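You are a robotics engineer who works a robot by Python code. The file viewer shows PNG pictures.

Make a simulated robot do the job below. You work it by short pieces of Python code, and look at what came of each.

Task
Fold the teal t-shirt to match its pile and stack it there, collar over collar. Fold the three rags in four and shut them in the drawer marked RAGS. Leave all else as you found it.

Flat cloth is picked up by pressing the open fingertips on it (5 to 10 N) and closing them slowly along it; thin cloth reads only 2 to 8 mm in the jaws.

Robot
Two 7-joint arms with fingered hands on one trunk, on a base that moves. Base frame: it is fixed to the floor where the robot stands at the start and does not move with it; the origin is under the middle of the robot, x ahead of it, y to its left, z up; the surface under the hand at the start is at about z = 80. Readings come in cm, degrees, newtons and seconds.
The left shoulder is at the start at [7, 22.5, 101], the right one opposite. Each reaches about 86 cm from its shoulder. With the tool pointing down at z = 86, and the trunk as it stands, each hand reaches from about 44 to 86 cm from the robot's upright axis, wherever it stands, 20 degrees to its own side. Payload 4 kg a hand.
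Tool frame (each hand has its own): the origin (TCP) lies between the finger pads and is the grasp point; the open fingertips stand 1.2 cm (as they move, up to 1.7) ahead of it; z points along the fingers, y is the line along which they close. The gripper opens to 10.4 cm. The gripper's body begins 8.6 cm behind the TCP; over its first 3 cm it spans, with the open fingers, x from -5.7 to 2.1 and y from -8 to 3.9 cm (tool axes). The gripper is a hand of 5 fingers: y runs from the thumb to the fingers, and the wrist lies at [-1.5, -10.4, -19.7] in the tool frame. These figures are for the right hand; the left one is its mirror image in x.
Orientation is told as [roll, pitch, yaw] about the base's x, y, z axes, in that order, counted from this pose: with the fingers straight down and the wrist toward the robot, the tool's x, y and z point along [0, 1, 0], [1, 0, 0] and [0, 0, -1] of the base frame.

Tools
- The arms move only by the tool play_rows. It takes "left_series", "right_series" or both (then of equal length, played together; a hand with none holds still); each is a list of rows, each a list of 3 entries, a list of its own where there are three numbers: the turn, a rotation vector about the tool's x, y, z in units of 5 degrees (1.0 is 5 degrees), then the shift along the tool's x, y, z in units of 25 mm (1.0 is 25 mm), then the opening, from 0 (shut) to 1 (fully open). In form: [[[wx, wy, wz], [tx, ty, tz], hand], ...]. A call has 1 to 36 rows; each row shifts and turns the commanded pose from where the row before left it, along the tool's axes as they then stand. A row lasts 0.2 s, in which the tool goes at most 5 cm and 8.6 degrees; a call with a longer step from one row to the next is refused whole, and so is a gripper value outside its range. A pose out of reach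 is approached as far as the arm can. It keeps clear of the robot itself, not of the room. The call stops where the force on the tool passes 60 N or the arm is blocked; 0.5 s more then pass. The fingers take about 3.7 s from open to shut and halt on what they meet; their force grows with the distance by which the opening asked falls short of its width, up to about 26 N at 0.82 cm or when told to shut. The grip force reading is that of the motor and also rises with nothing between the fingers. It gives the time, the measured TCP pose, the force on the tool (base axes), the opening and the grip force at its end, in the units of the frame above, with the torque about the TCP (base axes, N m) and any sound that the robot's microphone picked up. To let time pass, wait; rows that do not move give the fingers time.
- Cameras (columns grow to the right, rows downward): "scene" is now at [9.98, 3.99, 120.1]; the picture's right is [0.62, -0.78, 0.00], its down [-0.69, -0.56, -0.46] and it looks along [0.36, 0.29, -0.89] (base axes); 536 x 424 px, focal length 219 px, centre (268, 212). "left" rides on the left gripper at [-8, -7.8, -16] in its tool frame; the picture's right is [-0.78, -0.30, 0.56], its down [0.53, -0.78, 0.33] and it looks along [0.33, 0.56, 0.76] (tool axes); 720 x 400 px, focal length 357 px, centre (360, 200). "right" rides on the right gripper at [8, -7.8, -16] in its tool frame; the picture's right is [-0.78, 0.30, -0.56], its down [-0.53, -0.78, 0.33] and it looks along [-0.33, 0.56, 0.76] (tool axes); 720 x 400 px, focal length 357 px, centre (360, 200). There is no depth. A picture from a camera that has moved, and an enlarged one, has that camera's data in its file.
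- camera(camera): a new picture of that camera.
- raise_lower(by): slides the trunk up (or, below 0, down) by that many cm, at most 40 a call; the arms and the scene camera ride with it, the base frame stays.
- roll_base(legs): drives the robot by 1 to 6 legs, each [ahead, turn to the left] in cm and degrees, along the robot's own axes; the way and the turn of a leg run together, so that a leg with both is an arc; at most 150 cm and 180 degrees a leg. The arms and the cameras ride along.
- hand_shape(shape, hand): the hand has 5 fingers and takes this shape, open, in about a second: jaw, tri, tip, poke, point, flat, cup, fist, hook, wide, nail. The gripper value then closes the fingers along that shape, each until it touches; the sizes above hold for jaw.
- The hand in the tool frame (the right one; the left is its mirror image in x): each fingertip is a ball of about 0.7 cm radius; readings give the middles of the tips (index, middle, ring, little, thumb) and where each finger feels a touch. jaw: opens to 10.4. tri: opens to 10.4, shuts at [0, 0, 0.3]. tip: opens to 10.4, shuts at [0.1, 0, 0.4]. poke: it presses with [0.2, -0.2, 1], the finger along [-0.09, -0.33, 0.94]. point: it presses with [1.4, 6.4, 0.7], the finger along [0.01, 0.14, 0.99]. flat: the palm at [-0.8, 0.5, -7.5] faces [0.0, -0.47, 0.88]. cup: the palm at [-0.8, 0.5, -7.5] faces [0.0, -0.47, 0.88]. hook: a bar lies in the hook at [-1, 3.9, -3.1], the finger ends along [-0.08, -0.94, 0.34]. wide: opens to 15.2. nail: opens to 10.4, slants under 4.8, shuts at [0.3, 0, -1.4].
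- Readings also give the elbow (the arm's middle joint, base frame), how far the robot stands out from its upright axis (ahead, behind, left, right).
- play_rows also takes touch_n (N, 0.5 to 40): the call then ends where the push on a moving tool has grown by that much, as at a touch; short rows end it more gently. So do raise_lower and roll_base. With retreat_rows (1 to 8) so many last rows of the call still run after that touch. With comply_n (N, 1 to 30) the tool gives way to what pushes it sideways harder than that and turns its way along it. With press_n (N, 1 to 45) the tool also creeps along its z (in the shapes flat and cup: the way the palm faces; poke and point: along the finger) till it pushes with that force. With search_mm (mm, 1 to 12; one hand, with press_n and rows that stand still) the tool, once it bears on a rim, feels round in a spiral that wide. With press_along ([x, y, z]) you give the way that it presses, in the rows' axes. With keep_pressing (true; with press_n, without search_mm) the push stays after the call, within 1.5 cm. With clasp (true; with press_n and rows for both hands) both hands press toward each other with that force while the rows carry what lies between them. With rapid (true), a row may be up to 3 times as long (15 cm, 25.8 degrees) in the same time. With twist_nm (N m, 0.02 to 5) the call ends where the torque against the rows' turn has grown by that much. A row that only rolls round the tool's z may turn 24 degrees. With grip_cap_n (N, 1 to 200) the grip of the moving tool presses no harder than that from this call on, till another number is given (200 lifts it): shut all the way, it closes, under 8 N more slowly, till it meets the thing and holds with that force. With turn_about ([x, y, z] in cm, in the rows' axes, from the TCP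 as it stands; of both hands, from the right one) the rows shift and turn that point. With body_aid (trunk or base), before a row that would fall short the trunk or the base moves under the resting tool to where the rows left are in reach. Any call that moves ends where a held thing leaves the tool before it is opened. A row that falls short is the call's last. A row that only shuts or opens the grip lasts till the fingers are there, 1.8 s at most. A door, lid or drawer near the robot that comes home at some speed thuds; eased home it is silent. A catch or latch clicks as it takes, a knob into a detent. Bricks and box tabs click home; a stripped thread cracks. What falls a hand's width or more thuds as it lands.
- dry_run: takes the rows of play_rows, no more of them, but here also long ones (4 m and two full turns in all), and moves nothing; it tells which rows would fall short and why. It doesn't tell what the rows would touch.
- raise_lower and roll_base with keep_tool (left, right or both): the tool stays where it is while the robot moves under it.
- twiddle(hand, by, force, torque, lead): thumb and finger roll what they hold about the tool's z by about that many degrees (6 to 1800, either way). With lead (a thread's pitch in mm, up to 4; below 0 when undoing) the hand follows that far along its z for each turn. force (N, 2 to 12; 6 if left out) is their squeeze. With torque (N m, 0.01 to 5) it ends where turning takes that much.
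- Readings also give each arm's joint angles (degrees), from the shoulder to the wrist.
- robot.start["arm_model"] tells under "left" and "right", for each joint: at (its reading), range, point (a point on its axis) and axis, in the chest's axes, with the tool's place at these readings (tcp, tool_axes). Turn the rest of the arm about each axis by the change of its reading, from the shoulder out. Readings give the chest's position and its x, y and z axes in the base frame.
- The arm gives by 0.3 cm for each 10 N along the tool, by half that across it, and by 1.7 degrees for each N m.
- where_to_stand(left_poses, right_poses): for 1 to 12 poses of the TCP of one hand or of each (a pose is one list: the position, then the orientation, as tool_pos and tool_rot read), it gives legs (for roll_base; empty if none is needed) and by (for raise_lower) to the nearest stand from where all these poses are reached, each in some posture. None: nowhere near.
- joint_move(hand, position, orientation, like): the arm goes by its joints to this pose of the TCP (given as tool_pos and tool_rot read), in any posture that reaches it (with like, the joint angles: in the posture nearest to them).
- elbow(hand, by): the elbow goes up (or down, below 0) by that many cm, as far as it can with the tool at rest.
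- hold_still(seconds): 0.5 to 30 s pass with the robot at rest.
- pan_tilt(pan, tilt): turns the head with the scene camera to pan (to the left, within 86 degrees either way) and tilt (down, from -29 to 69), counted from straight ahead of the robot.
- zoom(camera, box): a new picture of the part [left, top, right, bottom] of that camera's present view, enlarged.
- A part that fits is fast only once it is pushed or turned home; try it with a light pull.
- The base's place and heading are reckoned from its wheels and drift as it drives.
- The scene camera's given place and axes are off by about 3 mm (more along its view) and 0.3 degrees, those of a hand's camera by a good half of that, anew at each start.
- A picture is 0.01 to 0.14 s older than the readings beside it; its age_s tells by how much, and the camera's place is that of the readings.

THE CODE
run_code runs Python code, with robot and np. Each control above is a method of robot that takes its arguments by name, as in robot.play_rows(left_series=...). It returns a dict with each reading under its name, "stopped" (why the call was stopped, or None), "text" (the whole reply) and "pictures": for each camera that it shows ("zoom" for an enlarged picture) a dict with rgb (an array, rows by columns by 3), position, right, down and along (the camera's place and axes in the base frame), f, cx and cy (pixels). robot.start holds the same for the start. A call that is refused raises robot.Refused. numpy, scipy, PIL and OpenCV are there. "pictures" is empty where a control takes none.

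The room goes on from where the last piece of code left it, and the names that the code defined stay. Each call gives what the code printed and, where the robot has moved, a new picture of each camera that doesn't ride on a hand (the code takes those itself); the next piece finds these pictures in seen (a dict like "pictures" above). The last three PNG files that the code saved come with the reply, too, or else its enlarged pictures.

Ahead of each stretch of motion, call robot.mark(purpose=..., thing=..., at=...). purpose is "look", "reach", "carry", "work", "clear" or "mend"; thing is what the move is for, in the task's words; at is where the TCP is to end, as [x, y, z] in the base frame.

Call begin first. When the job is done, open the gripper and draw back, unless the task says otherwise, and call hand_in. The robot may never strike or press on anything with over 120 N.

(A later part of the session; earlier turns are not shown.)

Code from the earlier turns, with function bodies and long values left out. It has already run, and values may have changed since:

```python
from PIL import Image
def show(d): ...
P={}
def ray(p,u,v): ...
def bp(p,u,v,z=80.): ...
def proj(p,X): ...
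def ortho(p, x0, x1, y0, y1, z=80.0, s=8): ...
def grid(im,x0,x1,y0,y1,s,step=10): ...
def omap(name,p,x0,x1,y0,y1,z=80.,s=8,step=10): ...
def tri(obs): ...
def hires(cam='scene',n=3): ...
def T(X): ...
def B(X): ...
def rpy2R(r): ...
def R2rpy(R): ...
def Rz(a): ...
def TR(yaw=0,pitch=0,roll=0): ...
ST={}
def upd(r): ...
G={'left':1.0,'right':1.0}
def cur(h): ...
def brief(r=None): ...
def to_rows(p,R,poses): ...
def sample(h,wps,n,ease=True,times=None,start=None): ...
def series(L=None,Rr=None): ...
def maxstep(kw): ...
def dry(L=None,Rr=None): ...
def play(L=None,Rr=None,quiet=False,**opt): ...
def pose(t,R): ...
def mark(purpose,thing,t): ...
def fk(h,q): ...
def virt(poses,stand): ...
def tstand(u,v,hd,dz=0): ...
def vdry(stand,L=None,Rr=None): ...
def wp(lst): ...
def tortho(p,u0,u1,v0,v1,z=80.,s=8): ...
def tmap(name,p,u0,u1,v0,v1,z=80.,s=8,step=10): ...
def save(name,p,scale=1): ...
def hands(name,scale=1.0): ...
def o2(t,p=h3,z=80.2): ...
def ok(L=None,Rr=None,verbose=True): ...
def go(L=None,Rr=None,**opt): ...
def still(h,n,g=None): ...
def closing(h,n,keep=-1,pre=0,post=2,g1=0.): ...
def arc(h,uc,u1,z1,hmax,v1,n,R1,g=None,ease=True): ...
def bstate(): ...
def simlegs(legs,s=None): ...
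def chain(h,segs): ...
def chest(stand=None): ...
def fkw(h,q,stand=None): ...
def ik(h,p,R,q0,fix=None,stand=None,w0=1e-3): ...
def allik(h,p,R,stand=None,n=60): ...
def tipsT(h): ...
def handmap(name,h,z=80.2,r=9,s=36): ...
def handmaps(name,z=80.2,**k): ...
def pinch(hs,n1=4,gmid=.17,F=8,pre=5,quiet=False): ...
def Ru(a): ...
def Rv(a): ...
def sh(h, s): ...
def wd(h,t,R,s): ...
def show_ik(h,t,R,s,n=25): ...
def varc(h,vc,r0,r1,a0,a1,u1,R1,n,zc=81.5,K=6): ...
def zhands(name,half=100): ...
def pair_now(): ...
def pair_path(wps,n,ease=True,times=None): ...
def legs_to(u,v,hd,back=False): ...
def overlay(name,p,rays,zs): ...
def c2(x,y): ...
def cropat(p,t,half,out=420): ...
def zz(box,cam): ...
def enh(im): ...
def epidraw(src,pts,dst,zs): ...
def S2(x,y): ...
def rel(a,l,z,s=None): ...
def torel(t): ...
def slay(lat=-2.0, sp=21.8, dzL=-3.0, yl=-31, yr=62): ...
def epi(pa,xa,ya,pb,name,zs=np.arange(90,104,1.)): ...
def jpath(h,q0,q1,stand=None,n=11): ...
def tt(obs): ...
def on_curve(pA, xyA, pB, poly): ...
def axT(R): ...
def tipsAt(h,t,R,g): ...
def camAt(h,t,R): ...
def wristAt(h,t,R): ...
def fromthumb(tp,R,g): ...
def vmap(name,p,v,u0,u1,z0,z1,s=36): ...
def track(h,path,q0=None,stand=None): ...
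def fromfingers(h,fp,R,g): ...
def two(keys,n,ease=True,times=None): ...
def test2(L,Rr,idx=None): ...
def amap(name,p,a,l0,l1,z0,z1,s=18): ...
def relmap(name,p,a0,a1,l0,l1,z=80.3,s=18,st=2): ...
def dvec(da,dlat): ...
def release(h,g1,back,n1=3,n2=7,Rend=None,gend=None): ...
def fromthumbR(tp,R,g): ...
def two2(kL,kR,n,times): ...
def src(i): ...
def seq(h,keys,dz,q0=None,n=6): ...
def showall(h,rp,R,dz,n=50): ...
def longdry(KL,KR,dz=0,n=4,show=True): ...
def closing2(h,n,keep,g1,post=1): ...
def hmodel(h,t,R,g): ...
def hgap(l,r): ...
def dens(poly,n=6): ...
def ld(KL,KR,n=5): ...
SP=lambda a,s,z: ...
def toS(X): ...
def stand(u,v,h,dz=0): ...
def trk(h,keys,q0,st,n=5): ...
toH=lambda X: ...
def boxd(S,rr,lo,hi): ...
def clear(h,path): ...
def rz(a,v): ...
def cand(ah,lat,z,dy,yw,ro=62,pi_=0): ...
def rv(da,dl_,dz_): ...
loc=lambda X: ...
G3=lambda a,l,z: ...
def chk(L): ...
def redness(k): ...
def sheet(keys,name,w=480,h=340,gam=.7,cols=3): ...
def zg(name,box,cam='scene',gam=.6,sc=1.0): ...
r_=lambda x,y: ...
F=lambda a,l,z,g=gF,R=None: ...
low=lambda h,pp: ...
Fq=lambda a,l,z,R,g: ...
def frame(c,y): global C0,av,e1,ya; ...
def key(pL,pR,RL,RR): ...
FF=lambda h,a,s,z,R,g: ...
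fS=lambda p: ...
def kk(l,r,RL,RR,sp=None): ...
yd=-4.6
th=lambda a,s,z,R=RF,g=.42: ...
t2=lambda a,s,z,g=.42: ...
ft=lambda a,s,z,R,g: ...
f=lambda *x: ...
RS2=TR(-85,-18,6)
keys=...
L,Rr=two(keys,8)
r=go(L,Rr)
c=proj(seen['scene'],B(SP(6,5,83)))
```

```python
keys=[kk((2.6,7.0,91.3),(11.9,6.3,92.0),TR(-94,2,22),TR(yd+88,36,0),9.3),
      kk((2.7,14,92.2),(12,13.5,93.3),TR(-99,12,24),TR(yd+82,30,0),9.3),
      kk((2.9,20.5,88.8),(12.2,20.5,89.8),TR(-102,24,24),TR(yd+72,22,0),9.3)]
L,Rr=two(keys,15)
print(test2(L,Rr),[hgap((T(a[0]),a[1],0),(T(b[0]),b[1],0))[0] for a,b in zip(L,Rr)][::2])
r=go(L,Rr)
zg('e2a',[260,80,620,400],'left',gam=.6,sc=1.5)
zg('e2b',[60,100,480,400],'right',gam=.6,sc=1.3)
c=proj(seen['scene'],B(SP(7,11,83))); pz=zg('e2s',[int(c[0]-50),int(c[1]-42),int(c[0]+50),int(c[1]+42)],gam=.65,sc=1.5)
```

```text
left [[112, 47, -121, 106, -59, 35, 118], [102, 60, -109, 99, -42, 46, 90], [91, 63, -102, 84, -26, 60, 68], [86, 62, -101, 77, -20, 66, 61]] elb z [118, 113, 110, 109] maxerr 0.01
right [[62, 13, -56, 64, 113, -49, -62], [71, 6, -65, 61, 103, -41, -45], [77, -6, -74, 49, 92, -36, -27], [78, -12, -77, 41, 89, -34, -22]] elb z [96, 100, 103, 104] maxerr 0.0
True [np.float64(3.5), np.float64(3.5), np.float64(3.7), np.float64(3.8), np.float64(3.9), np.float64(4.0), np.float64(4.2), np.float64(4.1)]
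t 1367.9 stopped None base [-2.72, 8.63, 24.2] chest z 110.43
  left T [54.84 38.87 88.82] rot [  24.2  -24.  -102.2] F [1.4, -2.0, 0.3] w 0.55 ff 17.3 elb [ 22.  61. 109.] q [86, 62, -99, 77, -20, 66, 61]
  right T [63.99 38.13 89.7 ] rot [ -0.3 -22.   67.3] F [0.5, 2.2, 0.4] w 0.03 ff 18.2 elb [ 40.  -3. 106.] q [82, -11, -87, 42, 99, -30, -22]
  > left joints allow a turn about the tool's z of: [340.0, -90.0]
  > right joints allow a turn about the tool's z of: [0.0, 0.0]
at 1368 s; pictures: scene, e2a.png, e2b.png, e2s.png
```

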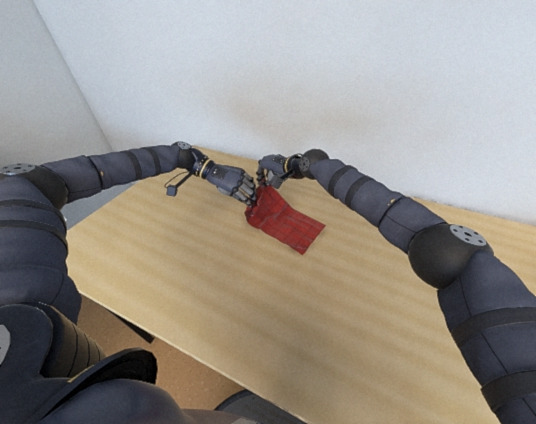

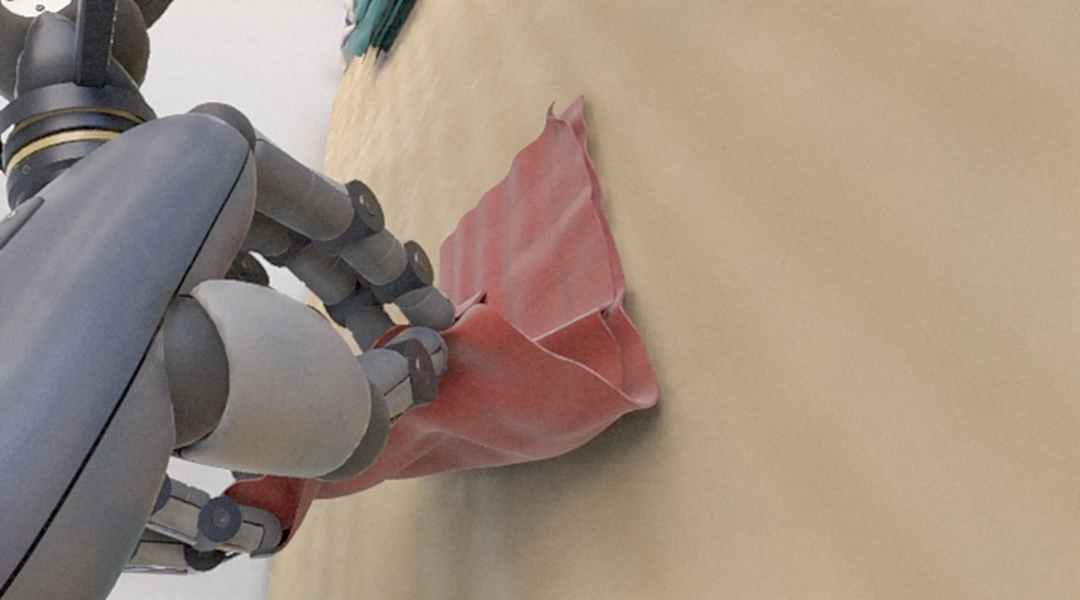

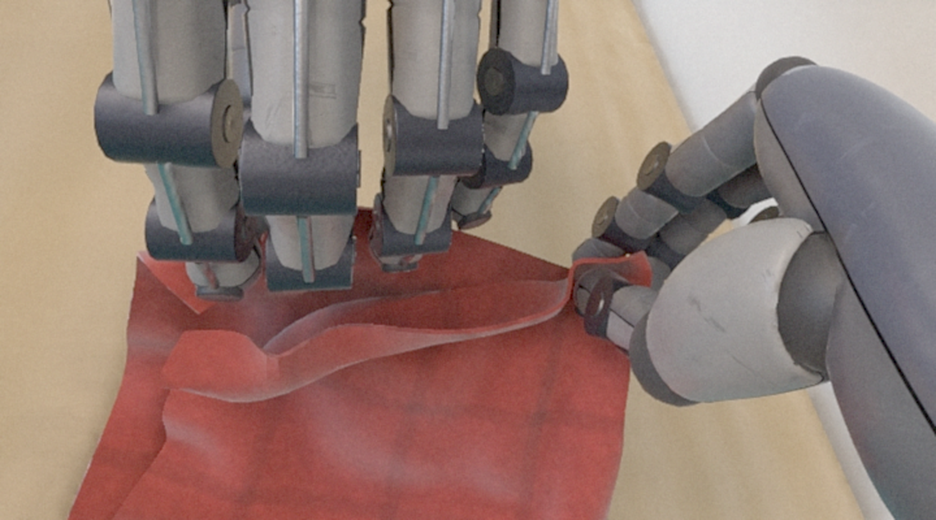

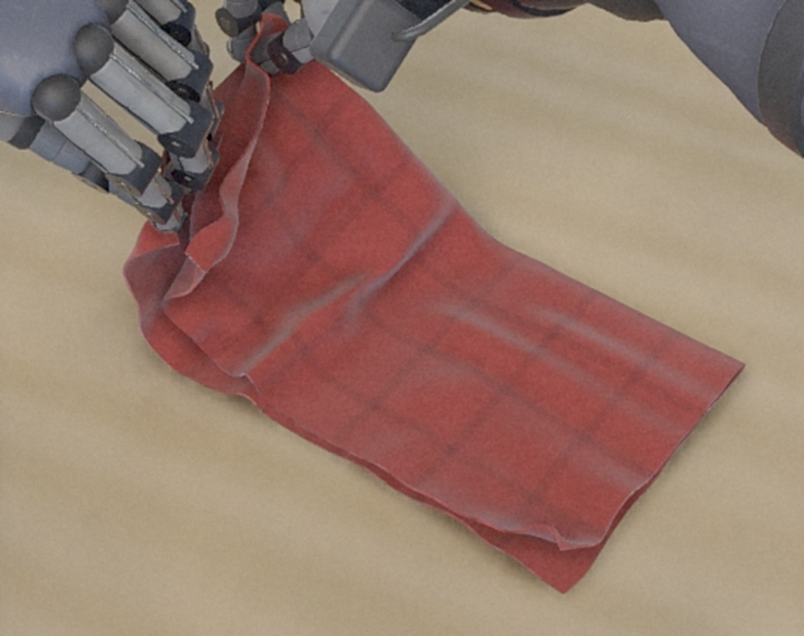

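```python
A_,B_,S_=P['e2a'],P['e2b'],P['e2s']
f=lambda *x: tuple(np.array(x)/1.5); fb=lambda *x: tuple(np.array(x)/1.3)
zb=zg('e3b',[110,200,300,340],'right',gam=.55,sc=1.5)
c=proj(seen['scene'],B(SP(3,17,86))); zs=zg('e3s',[int(c[0]-18),int(c[1]-16),int(c[0]+20),int(c[1]+16)],gam=.6,sc=1.7)
za=zg('e3a',[350,210,500,320],'left',gam=.55,sc=1.5)
for nm,o in [('Ni?',[(S_,*f(186,256)),(B_,*fb(163,370))]),('Ni2',[(S_,*f(205,272)),(B_,*fb(168,390))]),('Ni3',[(A_,*f(487,290)),(B_,*fb(163,370))]),('NRb',[(A_,*f(582,95)),(S_,*f(565,594))]),('pleat',[(A_,*f(604,313)),(S_,*f(246,375))])]:
    X=tt(o); print(nm,toS(X[0]),np.round(X[1],0).tolist())
print('FR',toS(T(bp(S_,*f(745,364),80.9))))
print([toS(t).round(1).tolist() for t in tipsT('left')],[toS(t).round(1).tolist() for t in tipsT('right')])
print('cams',toS(T(A_['position'])),toS(T(B_['position'])))
```

```text
Ni? [ 1.6  17.62 87.58] [[8.0, 5.0], [4.0, -21.0]]
Ni2 [ 1.89 17.25 86.86] [[4.0, 2.0], [2.0, -10.0]]
Ni3 [ 1.94 17.59 86.71] [[3.0, -4.0], [10.0, -3.0]]
NRb [-0.26  0.57 80.16] [[1.0, -0.0], [1.0, -1.0]]
pleat [ 2.2  15.98 81.45] [[-0.0, 0.0], [-0.0, 0.0]]
FR [13.49 -1.56 80.9 ]
[[2.3, 19.3, 88.6], [4.0, 19.7, 89.3], [5.6, 20.1, 90.0], [6.4, 20.4, 91.7], [2.9, 20.6, 88.7]] [[11.8, 21.6, 89.6], [13.3, 20.6, 89.5], [14.8, 19.8, 89.7], [16.2, 19.0, 90.9], [12.0, 20.4, 89.6]]
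cams [-9.19 33.98 96.04] [  0.3   10.35 101.5 ]
at 1368 s; pictures: e3b.png, e3s.png, e3a.png
```

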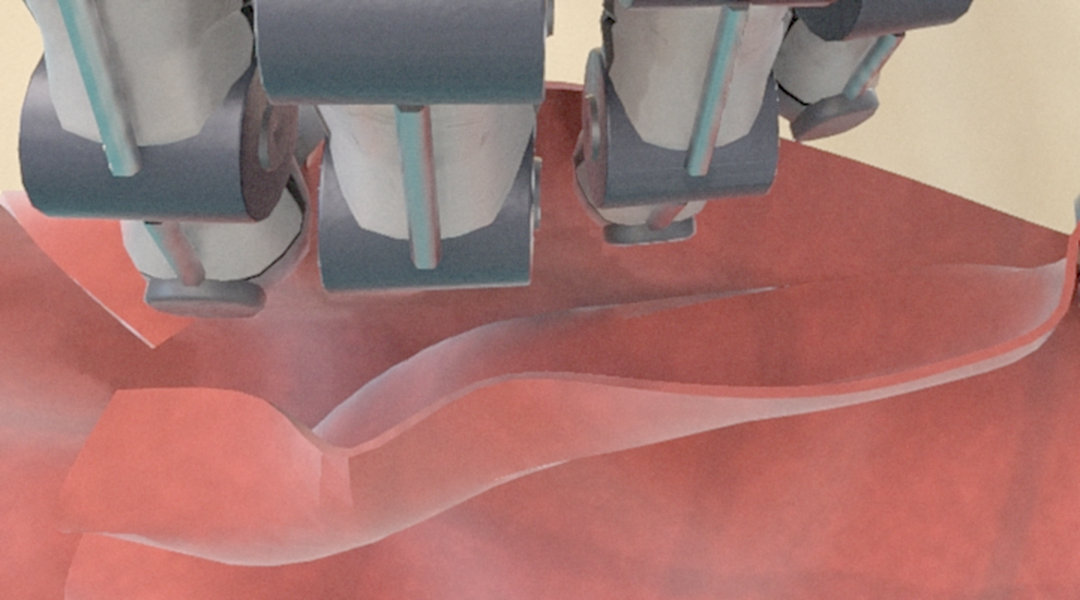

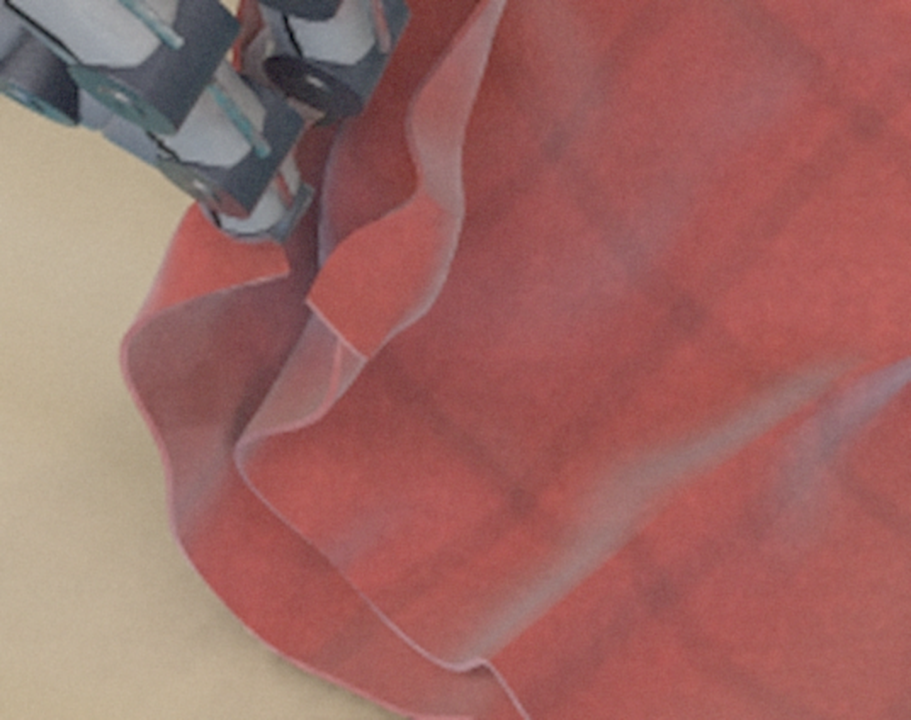

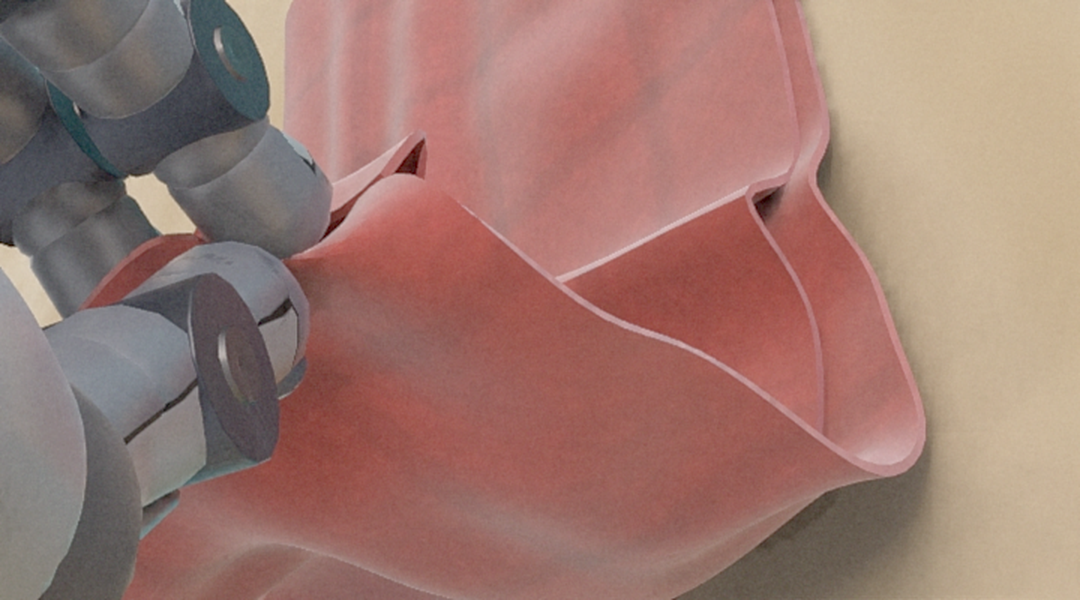

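```python
Rl=cur('left')[1]; RD=TR(-100,9,20)
L=chain('left',[([ft(2.9,21.4,88.2,Rl,.55)],10),([ft(3.2,22.0,86.6,TR(-101,16,22),.55),ft(3.4,22.4,84.6,RD,.55)],7)])
pr,Rq_=cur('right'); rs=(T(pr),Rq_,0); print(test2(L,None),min(hgap((T(a[0]),a[1],a[2]),rs)[0] for a in L),low('left',L))
for i in (4,9,13,16): print([toS(x).round(1).tolist() for x in tipsAt('left',T(L[i][0]),L[i][1],L[i][2])])
mark('mend','red rag',T(L[-1][0]))
r=go(L,None)
print([toS(t).round(1).tolist() for t in tipsT('left')])
zg('e4a',[300,190,520,380],'left',gam=.55,sc=1.5)
zg('e4b',[60,150,420,400],'right',gam=.6,sc=1.3)
c=proj(seen['scene'],B(SP(4,17,85))); pz=zg('e4s',[int(c[0]-24),int(c[1]-20),int(c[0]+26),int(c[1]+20)],gam=.6,sc=1.5)
```

```text
left [[86, 63, -100, 80, -21, 64, 63], [87, 63, -100, 82, -21, 62, 64], [90, 62, -102, 84, -28, 59, 68], [92, 60, -107, 85, -37, 56, 74]] elb z [109, 109, 109, 110] maxerr 0.0
True 2.1 83.8
[[2.0, 17.2, 89.7], [3.6, 17.3, 90.3], [5.0, 17.4, 91.3], [5.8, 18.2, 93.1], [3.0, 21.3, 88.2]]
[[1.5, 14.8, 90.8], [3.1, 14.8, 91.4], [4.5, 15.0, 92.4], [5.3, 15.8, 94.2], [2.9, 21.4, 88.2]]
[[1.9, 15.1, 88.1], [3.5, 15.0, 88.6], [4.9, 15.1, 89.6], [5.8, 15.6, 91.5], [3.2, 22.0, 86.5]]
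[[2.2, 15.3, 85.4], [3.8, 15.2, 86.0], [5.2, 15.1, 86.9], [6.2, 15.4, 88.8], [3.4, 22.4, 84.6]]
t 1371.9 stopped None base [-2.72, 8.63, 24.2] chest z 110.44
  left T [54.68 37.24 85.29] rot [  20.    -9.  -100.2] F [0.4, 0.1, 1.8] w 5.67 ff 0.0 elb [ 23.  60. 111.] q [93, 60, -108, 85, -36, 55, 73]
  right T [64.02 38.14 89.77] rot [ -0.3 -22.   67.3] F [1.2, 0.5, 0.3] w 0.03 ff 17.5 elb [ 40.  -3. 106.] q [82, -11, -87, 42, 99, -30, -22]
  > left joints allow a turn about the tool's z of: [300.0, -60.0]
[[2.1, 15.2, 85.2], [3.8, 15.2, 85.9], [5.3, 15.2, 86.7], [6.2, 15.1, 88.5], [3.4, 22.5, 84.5]]
at 1372 s; pictures: scene, e4a.png, e4b.png, e4s.png
```

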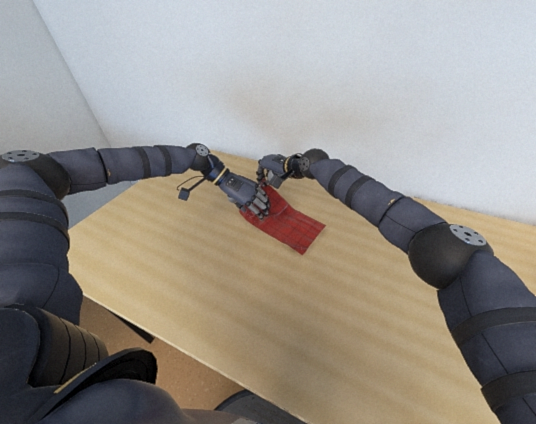

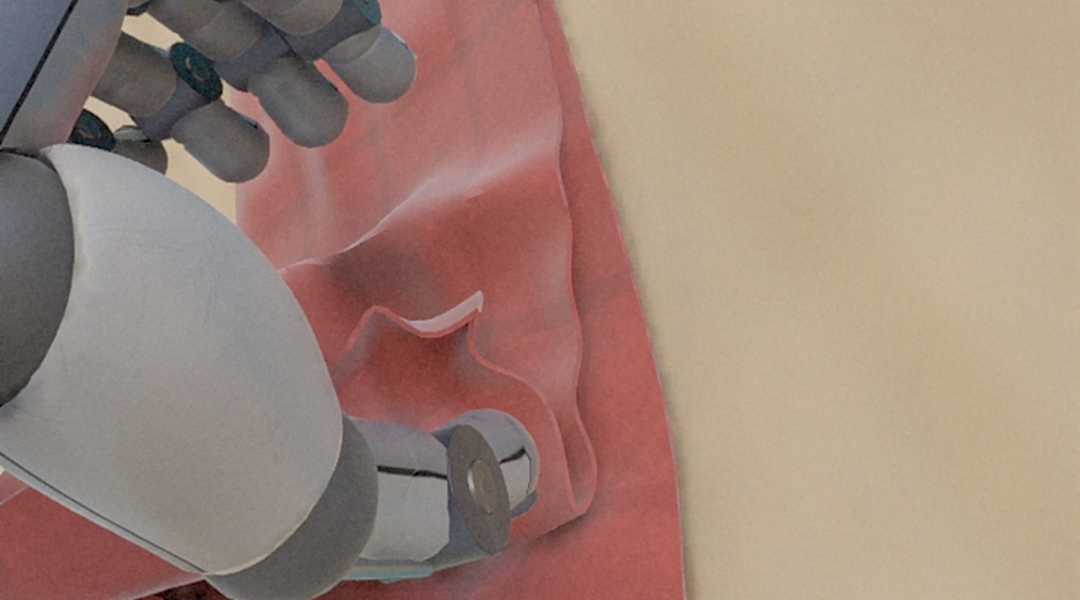

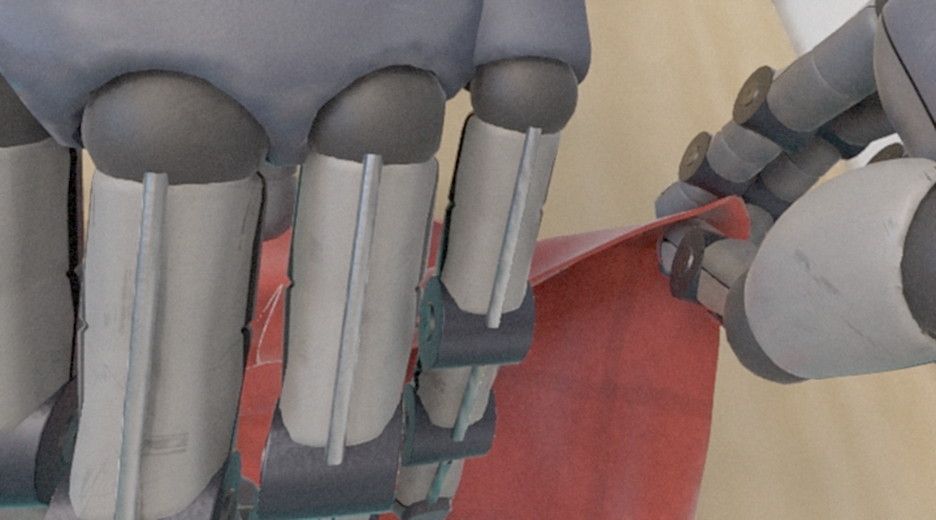

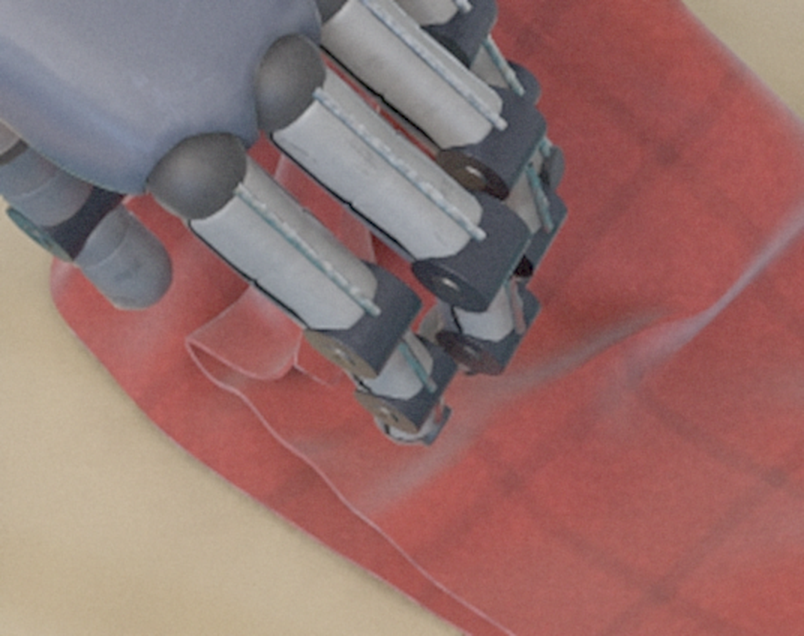

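```python
pl_=robot.camera(camera='left')['pictures']['left']; P['e4l']=pl_
im=pl_['rgb'].astype(float); Image.fromarray((255*(im/255)**.55).astype(np.uint8)).resize((1260,700)).save('e4l.png')
A_,S_=P['e4a'],P['e4s']
for nm,o in [('Ni',[(A_,*f(481,292)),(S_,*f(331,386))]),('inner fold',[(A_,*f(580,514)),(S_,*f(187,343))])]:
    X=tt(o); print(nm,toS(X[0]),np.round(X[1],0).tolist())
for xy in [(53,285),(58,258),(140,410),(300,535)]: print(xy,toS(T(bp(S_,*f(*xy),80.3))))
for xy in [(685,598),(672,420),(630,265)]: print(xy,toS(T(bp(A_,*f(*xy),80.3))))
c=proj(seen['scene'],B(SP(6,22,83))); pz=zg('e4t',[int(c[0]-36),int(c[1]-30),int(c[0]+36),int(c[1]+30)],gam=.6,sc=1.5)
```

```text
Ni [ 4.25 18.6  82.56] [[2.0, -1.0], [1.0, -3.0]]
inner fold [ 4.89 22.56 81.3 ] [[3.0, -1.0], [1.0, -3.0]]
(53, 285) [ 5.65 26.62 80.3 ]
(58, 258) [ 6.41 27.01 80.3 ]
(140, 410) [ 3.46 22.88 80.3 ]
(300, 535) [ 2.14 18.14 80.3 ]
(685, 598) [ 4.33 24.25 80.3 ]
(672, 420) [ 3.11 21.72 80.3 ]
(630, 265) [ 2.55 18.82 80.3 ]
at 1372 s; pictures: e4l.png, e4t.png
```

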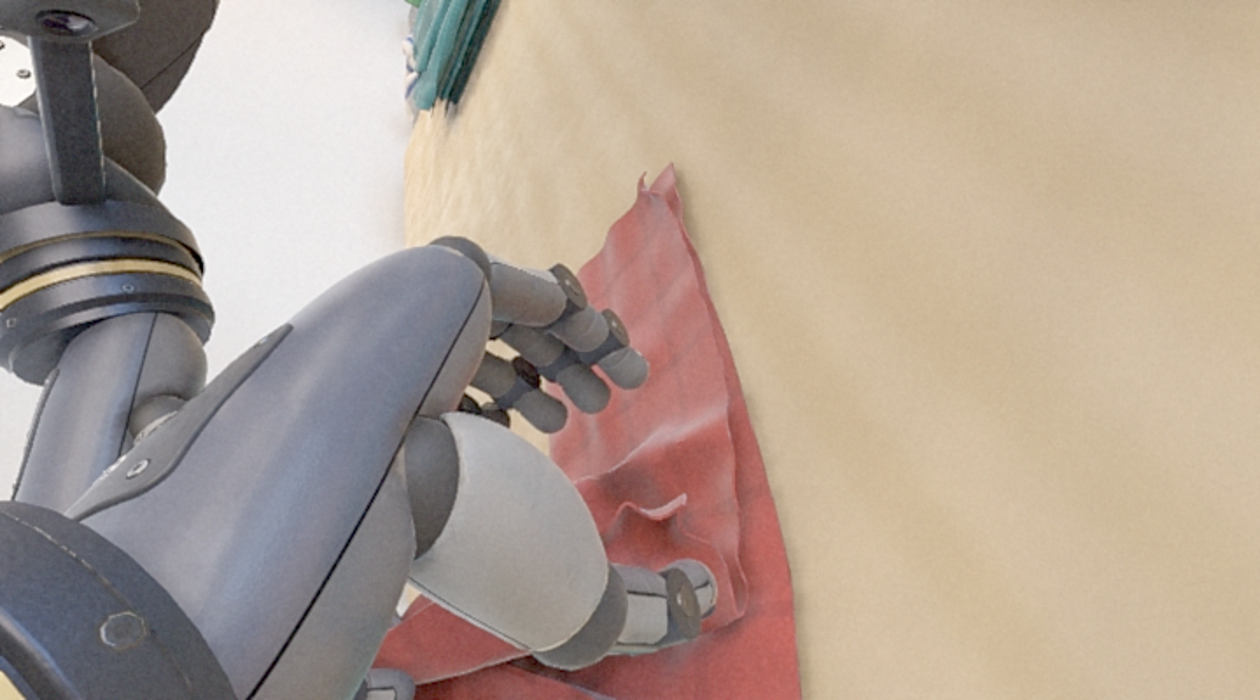

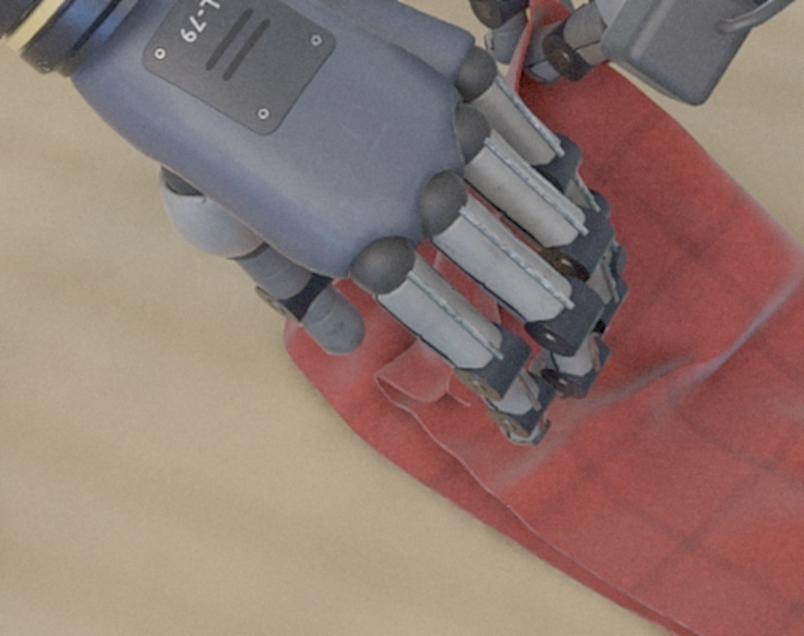

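```python
pr,Rq_=cur('right'); rs=(T(pr),Rq_,0)
for R in [TR(-100,-12,28),TR(-100,-12,34),TR(-92,-12,32),TR(-108,-12,32)]:
    ff=lambda a,s,z,g,R=R:(fromfingers('left',SP(a,s,z),R,g),R,g)
    k1=ff(4.7,16.9,82.6,.5); k2=ff(5.0,20.3,82.5,0)
    print(hgap(k1,rs),hgap(k2,rs),[toS(x).round(1).tolist() for x in tipsAt('left',*k1)],toS(tipsAt('left',*k2)[4]))
```

```text
(np.float64(3.2), np.int64(26), np.int64(31)) (np.float64(3.3), np.int64(26), np.int64(31)) [[4.0, 17.0, 82.2], [5.4, 16.8, 83.0], [6.7, 16.3, 84.0], [7.3, 15.9, 86.1], [5.0, 23.5, 84.0]] [ 4.86 21.81 82.81]
(np.float64(4.0), np.int64(25), np.int64(31)) (np.float64(4.0), np.int64(25), np.int64(31)) [[4.0, 17.1, 82.2], [5.4, 16.7, 83.0], [6.5, 16.3, 84.2], [6.9, 15.9, 86.3], [5.0, 23.5, 84.0]] [ 4.86 21.81 82.78]
(np.float64(3.5), np.int64(25), np.int64(31)) (np.float64(3.4), np.int64(26), np.int64(31)) [[4.0, 17.0, 82.2], [5.4, 16.8, 83.0], [6.6, 16.6, 84.2], [7.1, 16.2, 86.2], [4.1, 23.5, 84.0]] [ 4.65 21.78 82.79]
(np.float64(4.0), np.int64(26), np.int64(31)) (np.float64(4.3), np.int64(25), np.int64(31)) [[4.0, 17.2, 82.2], [5.4, 16.6, 83.0], [6.5, 16.0, 84.2], [6.8, 15.6, 86.2], [6.0, 23.4, 84.0]] [ 5.08 21.82 82.79]
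at 1372 s; pictures: none, as the robot has not moved
```

```python
RH=TR(-100,-12,28)
ff=lambda a,s,z,g,R=RH:(fromfingers('left',SP(a,s,z),R,g),R,g)
L=sample('left',[ff(4.0,16.0,84.2,.53,TR(-100,-2,24)),ff(4.8,16.8,82.65,.5)],8)
print(test2(L,None))
mark('mend','red rag',ff(5,20.3,82.5,0)[0])
r=go(L,None)
print([toS(t).round(1).tolist() for t in tipsT('left')])
zg('e5a',[310,200,480,360],'left',gam=.55,sc=1.5)
c=proj(seen['scene'],B(SP(5,19,83))); pz=zg('e5s',[int(c[0]-20),int(c[1]-16),int(c[0]+20),int(c[1]+16)],gam=.6,sc=1.5)
```

```text
left [[96, 60, -111, 89, -44, 50, 77], [99, 59, -114, 92, -52, 46, 81], [101, 58, -118, 95, -60, 42, 85], [102, 58, -118, 95, -61, 41, 86]] elb z [111, 112, 113, 113] maxerr 0.0
True
t 1373.9 stopped None base [-2.72, 8.63, 24.2] chest z 110.44
  left T [56.53 38.23 83.64] rot [ 28.2  11.9 -99.9] F [-0.1, -0.5, -0.2] w 5.22 ff 0.0 elb [ 24.  60. 113.] q [101, 58, -118, 95, -62, 41, 86]
  right T [64.01 38.15 89.77] rot [ -0.4 -22.   67.3] F [1.3, 0.3, 0.4] w 0.03 ff 17.9 elb [ 40.  -3. 106.] q [82, -11, -87, 42, 99, -30, -22]
  > left joints allow a turn about the tool's z of: [220.0, -30.0]
[[4.1, 17.0, 82.4], [5.4, 16.6, 83.1], [6.8, 16.2, 84.2], [7.5, 15.6, 85.9], [5.2, 23.3, 84.0]]
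at 1374 s; pictures: scene, e5a.png, e5s.png
```

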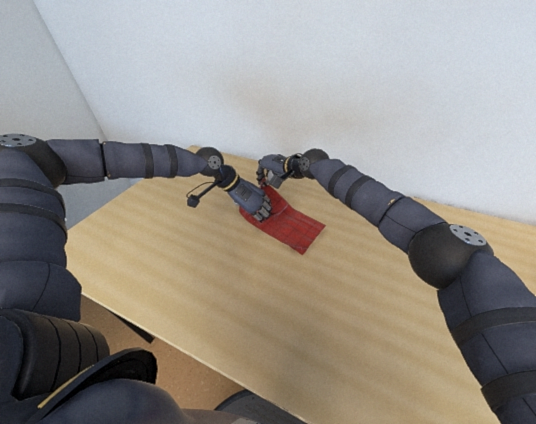

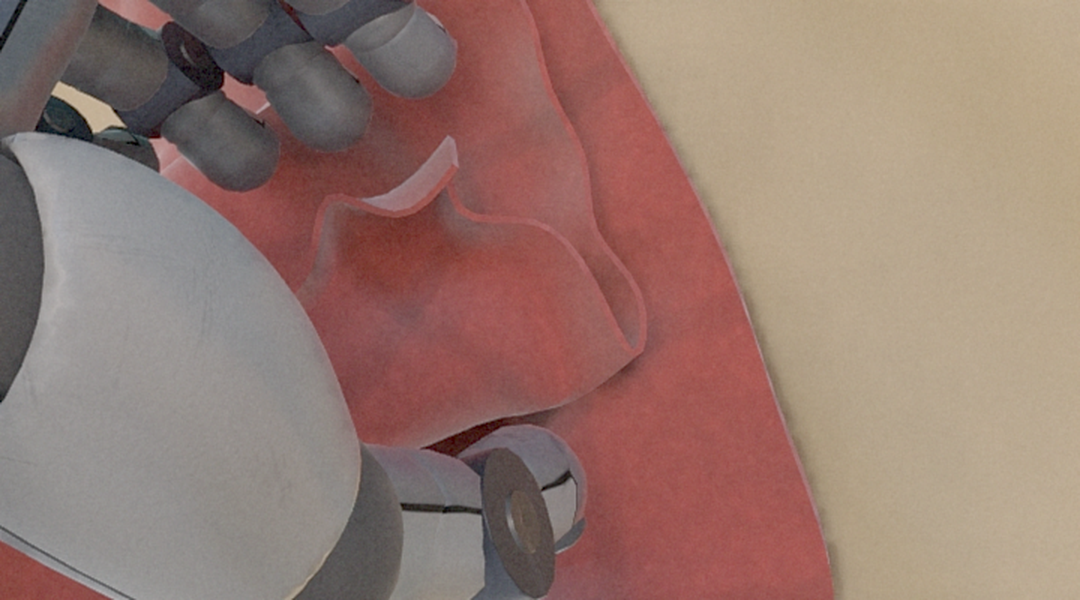

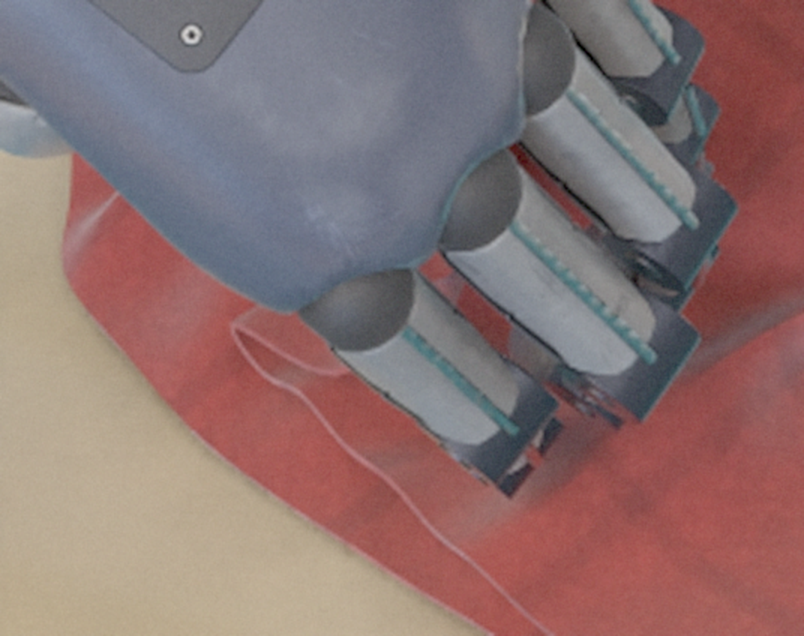

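```python
A0,A1=P['e4a'],P['e5a']
for nm,a,b in [('tip',(481,292),(449,137)),('tip2',(481,308),(456,165)),('trough',(430,335),(400,215)),('apex',(378,308),(330,197)),('hem',(470,335),(460,208)),('fold',(580,514),(638,352))]:
    X=tt([(A0,*f(*a)),(A1,*f(*b))]); print(nm,toS(X[0]),np.round(X[1],0).tolist())
```

```text
tip [ 4.56 18.4  82.38] [[-0.0, -0.0], [1.0, -0.0]]
tip2 [ 4.02 19.22 83.08] [[-1.0, -0.0], [1.0, -0.0]]
trough [ 4.96 19.26 83.66] [[-2.0, -0.0], [2.0, -0.0]]
apex [ 5.73 18.23 84.03] [[-1.0, -0.0], [1.0, -0.0]]
hem [ 3.75 20.05 83.77] [[1.0, -0.0], [-1.0, 0.0]]
fold [ 5.41 22.33 80.89] [[-0.0, -0.0], [0.0, 0.0]]
at 1374 s; pictures: none, as the robot has not moved
```

```python
L=chain('left',[([ff(5.8,17.2,82.7,.46)],3),([ff(5.8,19.2,82.8,.26)],5),([ff(5.3,20.3,83.5,0)],6)]); L+=[L[-1]]*3
pr,Rq_=cur('right'); rs=(T(pr),Rq_,0); print(test2(L,None),min(hgap((T(a[0]),a[1],a[2]),rs)[0] for a in L))
r=go(L,None,grip_cap_n=17)
print(np.round(ST['left_fingertips'],2)[[0,1,4]],[toS(t).round(1).tolist() for t in tipsT('left')])
zg('e6a',[310,200,480,360],'left',gam=.55,sc=1.5)
```

```text
left [[100, 57, -117, 92, -60, 43, 84], [100, 58, -117, 92, -60, 43, 83], [101, 58, -117, 94, -60, 43, 84], [101, 58, -117, 94, -61, 43, 84]] elb z [113, 112, 113, 113] maxerr 0.0
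True 2.1
t 1377.6 stopped None base [-2.72, 8.63, 24.2] chest z 110.44
  left T [56.91 39.17 83.83] rot [ 27.9  12.3 -99.9] F [0.8, 0.6, -1.6] w 0.38 ff 16.6 elb [ 24.  60. 113.] q [101, 58, -117, 94, -61, 43, 85]
  right T [64.01 38.13 89.78] rot [ -0.3 -22.1  67.3] F [1.3, 0.4, 0.4] w 0.03 ff 18.0 elb [ 40.  -3. 106.] q [82, -11, -87, 42, 99, -30, -22]
  > left_mean force: [0.83, 0.63, -1.54]
  > right_mean force: [1.37, 0.37, 0.47]
  > left joints allow a turn about the tool's z of: [220.0, -30.0]
[[-0.56  0.8   0.45]
 [ 1.05  0.84  0.25]
 [-0.01 -0.39  0.07]] [[4.7, 20.4, 83.0], [6.0, 20.0, 83.9], [7.4, 20.1, 85.1], [8.1, 19.4, 86.7], [5.1, 21.4, 83.8]]
at 1378 s; pictures: scene, e6a.png
```

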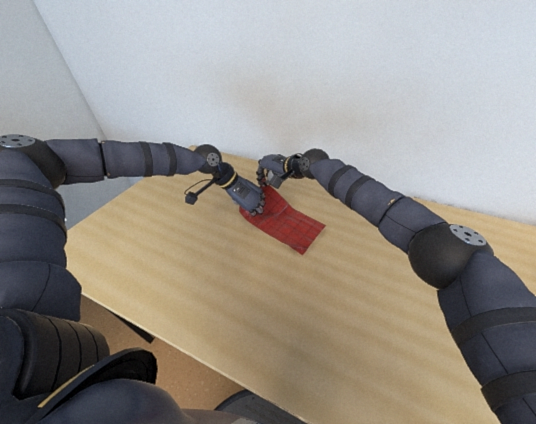

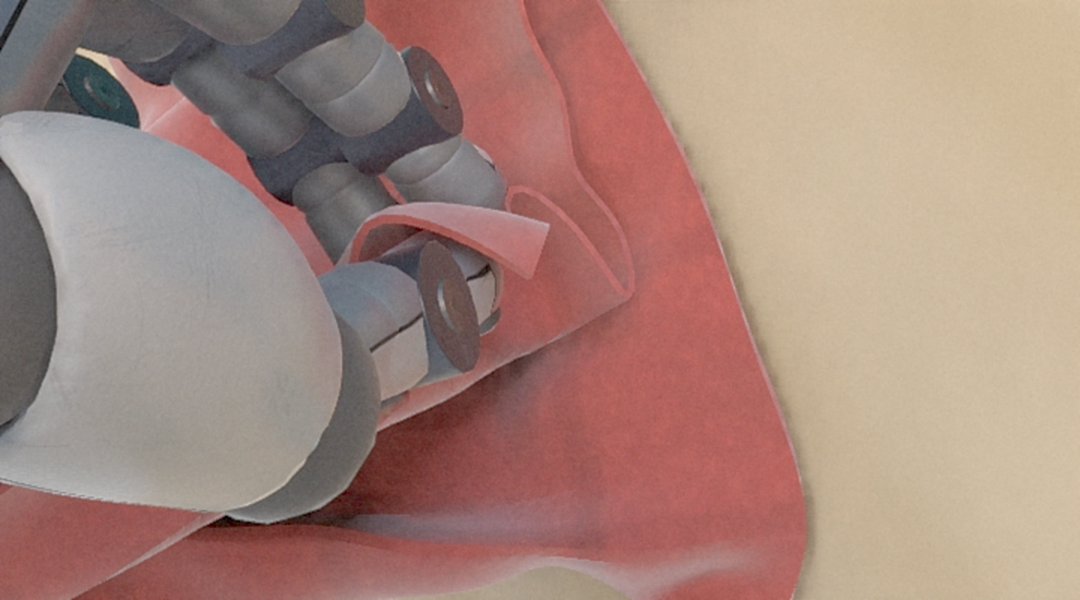

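```python
C0=SP(-0.26,0.57,0); yd=-13.2; ya=np.radians(yd); av=np.array([np.cos(ya),np.sin(ya),0]); e1=np.array([-np.sin(ya),np.cos(ya),0])
print(C0,toS(T(cur('left')[0])),toS(T(cur('right')[0])))
keys=[kk((2.1,21.3,87.6),(10.4,20.6,91.2),TR(-101,0,27),TR(70,25,0)),
      kk((2.2,18.3,91.3),(11.4,17.8,92.8),TR(-102,8,25),TR(73,28,0)),
      kk((2.3,13.3,92.3),(11.8,12.8,93.3),TR(yd-89,8,24),TR(yd+88,31,0)),
      kk((2.3,7.4,90.2),(11.8,6.7,91.0),TR(yd-87,0,22),TR(yd+91,37,0)),
      kk((2.3,4.2,86.6),(11.8,3.7,87.2),TR(yd-86,-10,20),TR(yd+92,42,0))]
print([round(k[2],1) for k in keys])
L,Rr=two(keys,24,times=[.9,1.8,2.7,3.8,4.8])
print(test2(L,Rr),[hgap((T(a[0]),a[1],0),(T(b[0]),b[1],0))[0] for a,b in zip(L,Rr)][::3])
mark('work','red rag',SP(11.8,1.5,82.9))
r=go(L,Rr)
print(np.round(ST['left_fingertips'],2)[[0,4]],np.round(ST['right_fingertips'],2)[[0,4]])
zg('f1a',[200,100,620,400],'left',gam=.6,sc=1.5)
zg('f1b',[60,60,480,400],'right',gam=.7,sc=1.2)
c=proj(seen['scene'],B(SP(7,10,82))); pz=zg('f1s',[int(c[0]-42),int(c[1]-34),int(c[0]+42),int(c[1]+34)],gam=.65,sc=1.5)
```

```text
[50.01 19.26  0.  ] [ 2.17 20.96 83.83] [ 9.32 21.57 89.78]
[np.float64(9.1), np.float64(9.3), np.float64(9.6), np.float64(9.6), np.float64(9.5)]
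left [[98, 61, -108, 87, -42, 54, 74], [101, 58, -107, 92, -39, 52, 82], [109, 46, -119, 103, -57, 39, 107], [112, 39, -125, 104, -64, 35, 118]] elb z [112, 113, 117, 119] maxerr 0.0
right [[80, -8, -80, 43, 105, -33, -35], [76, 7, -75, 60, 108, -34, -40], [63, 19, -64, 71, 116, -36, -58], [56, 19, -59, 70, 120, -38, -68]] elb z [105, 103, 96, 93] maxerr 0.0
True [np.float64(2.6), np.float64(2.8), np.float64(3.5), np.float64(3.9), np.float64(4.1), np.float64(3.9), np.float64(3.8), np.float64(3.8)]
t 1382.9 stopped None base [-2.72, 8.63, 24.2] chest z 110.6
  left T [53.18 22.94 86.63] rot [ 20.1   9.8 -99.3] F [0.7, 0.6, 0.8] w 0.31 ff 16.9 elb [ 31.  53. 119.] q [112, 39, -125, 104, -64, 35, 117]
  right T [62.39 20.15 87.18] rot [  0.1 -41.6  78.9] F [1.9, 1.9, 0.0] w 0.03 ff 18.0 elb [ 36. -21.  94.] q [57, 20, -61, 70, 122, -38, -69]
  > left joints allow a turn about the tool's z of: [320.0, -20.0]
  > right joints allow a turn about the tool's z of: [20.0, -70.0]
[[-0.56  0.8   0.45]
 [-0.01 -0.39  0.07]] [[ 0.65  0.87  0.44]
 [ 0.13 -0.22  0.07]]
at 1383 s; pictures: scene, f1a.png, f1b.png, f1s.png
```

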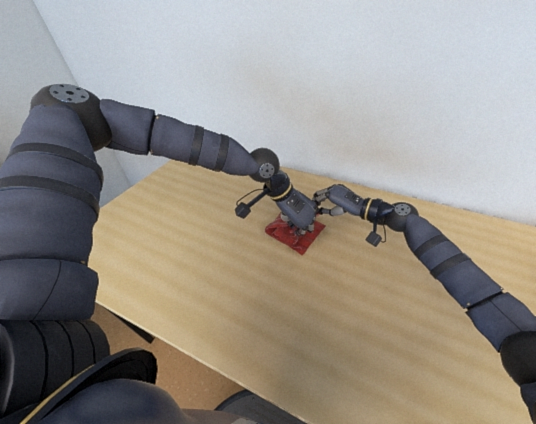

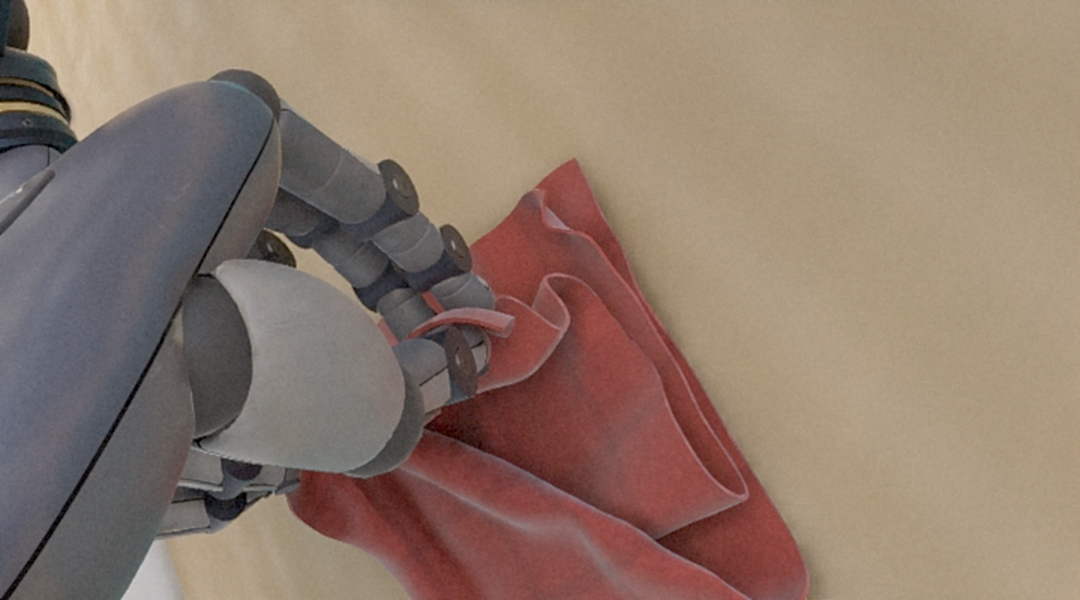

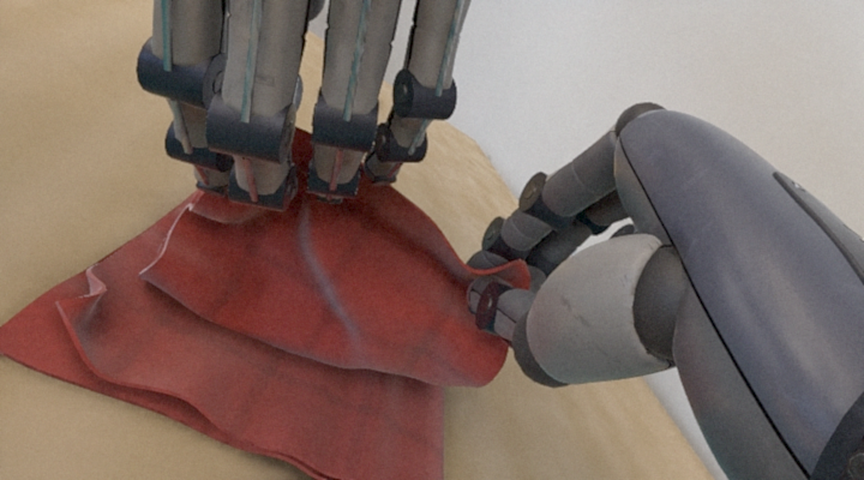

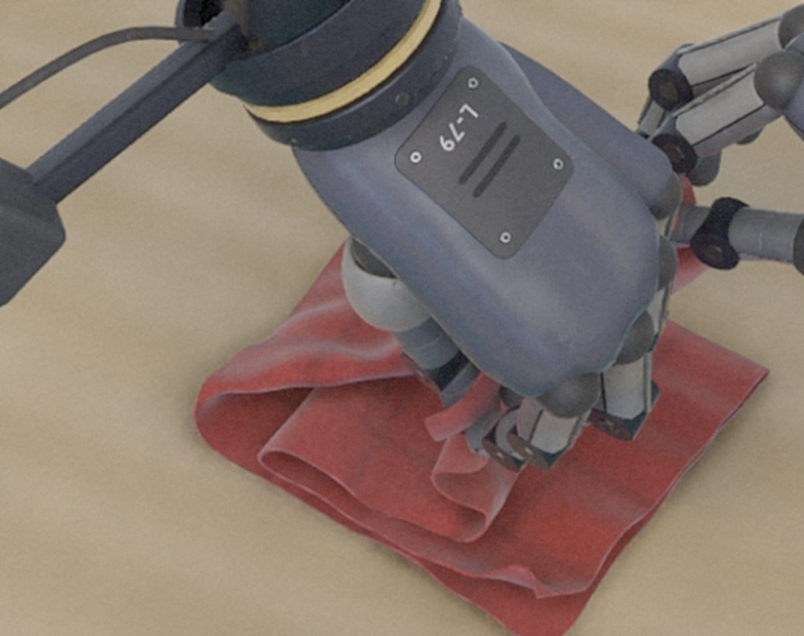

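```python
A_,B_,S_=P['f1a'],P['f1b'],P['f1s']; fb=lambda *x: tuple(np.array(x)/1.2)
for nm,o in [('NRb',[(A_,*f(576,158)),(B_,*fb(-2,330))]),('fold',[(A_,*f(746,495)),(S_,*f(259,459))]),('hem low bend',[(A_,*f(553,274)),(S_,*f(478,537)),(B_,*fb(142,275))]),('hem kink',[(A_,*f(567,325)),(S_,*f(433,475))]),('corner',[(A_,*f(514,318)),(S_,*f(426,420))]),('outer fold',[(A_,*f(808,585)),(S_,*f(195,420))]),('NRt',[(A_,*f(543,190)),(S_,*f(537,596))])]:
    X=tt(o); print(nm,toS(X[0]),np.round(X[1],0).tolist())
print('NRb',toS(T(bp(A_,*f(576,158),80.2))),'FR',toS(T(bp(S_,*f(768,371),80.9))))
print('L',toS(T(cur('left')[0])),'R',toS(T(cur('right')[0])))
print('crease low bend',[toS(T(bp(B_,*fb(485,385),z))).tolist() for z in (81,82,83)])
```

```text
NRb [-0.11 -0.18 80.29] [[1.0, -3.0], [6.0, -0.0]]
fold [ 0.06 11.   81.14] [[4.0, -1.0], [2.0, -2.0]]
hem low bend [ 1.56  3.2  81.53] [[10.0, -3.0], [9.0, 1.0], [12.0, -6.0]]
hem kink [ 1.01  5.16 83.67] [[1.0, -0.0], [0.0, -1.0]]
corner [ 0.02  5.08 87.01] [[-2.0, 1.0], [-1.0, 2.0]]
outer fold [-0.66 13.13 82.09] [[2.0, -0.0], [1.0, -1.0]]
NRt [ 0.48  0.8  81.98] [[4.0, -2.0], [2.0, -4.0]]
NRb [ 0.08 -0.15 80.2 ] FR [13.81 -0.08 80.9 ]
L [ 2.24  4.31 86.63] R [11.85  3.7  87.18]
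crease low bend [[16.18, 7.29, 81.0], [15.27, 5.71, 82.0], [14.36, 4.13, 83.0]]
at 1383 s; pictures: none, as the robot has not moved
```

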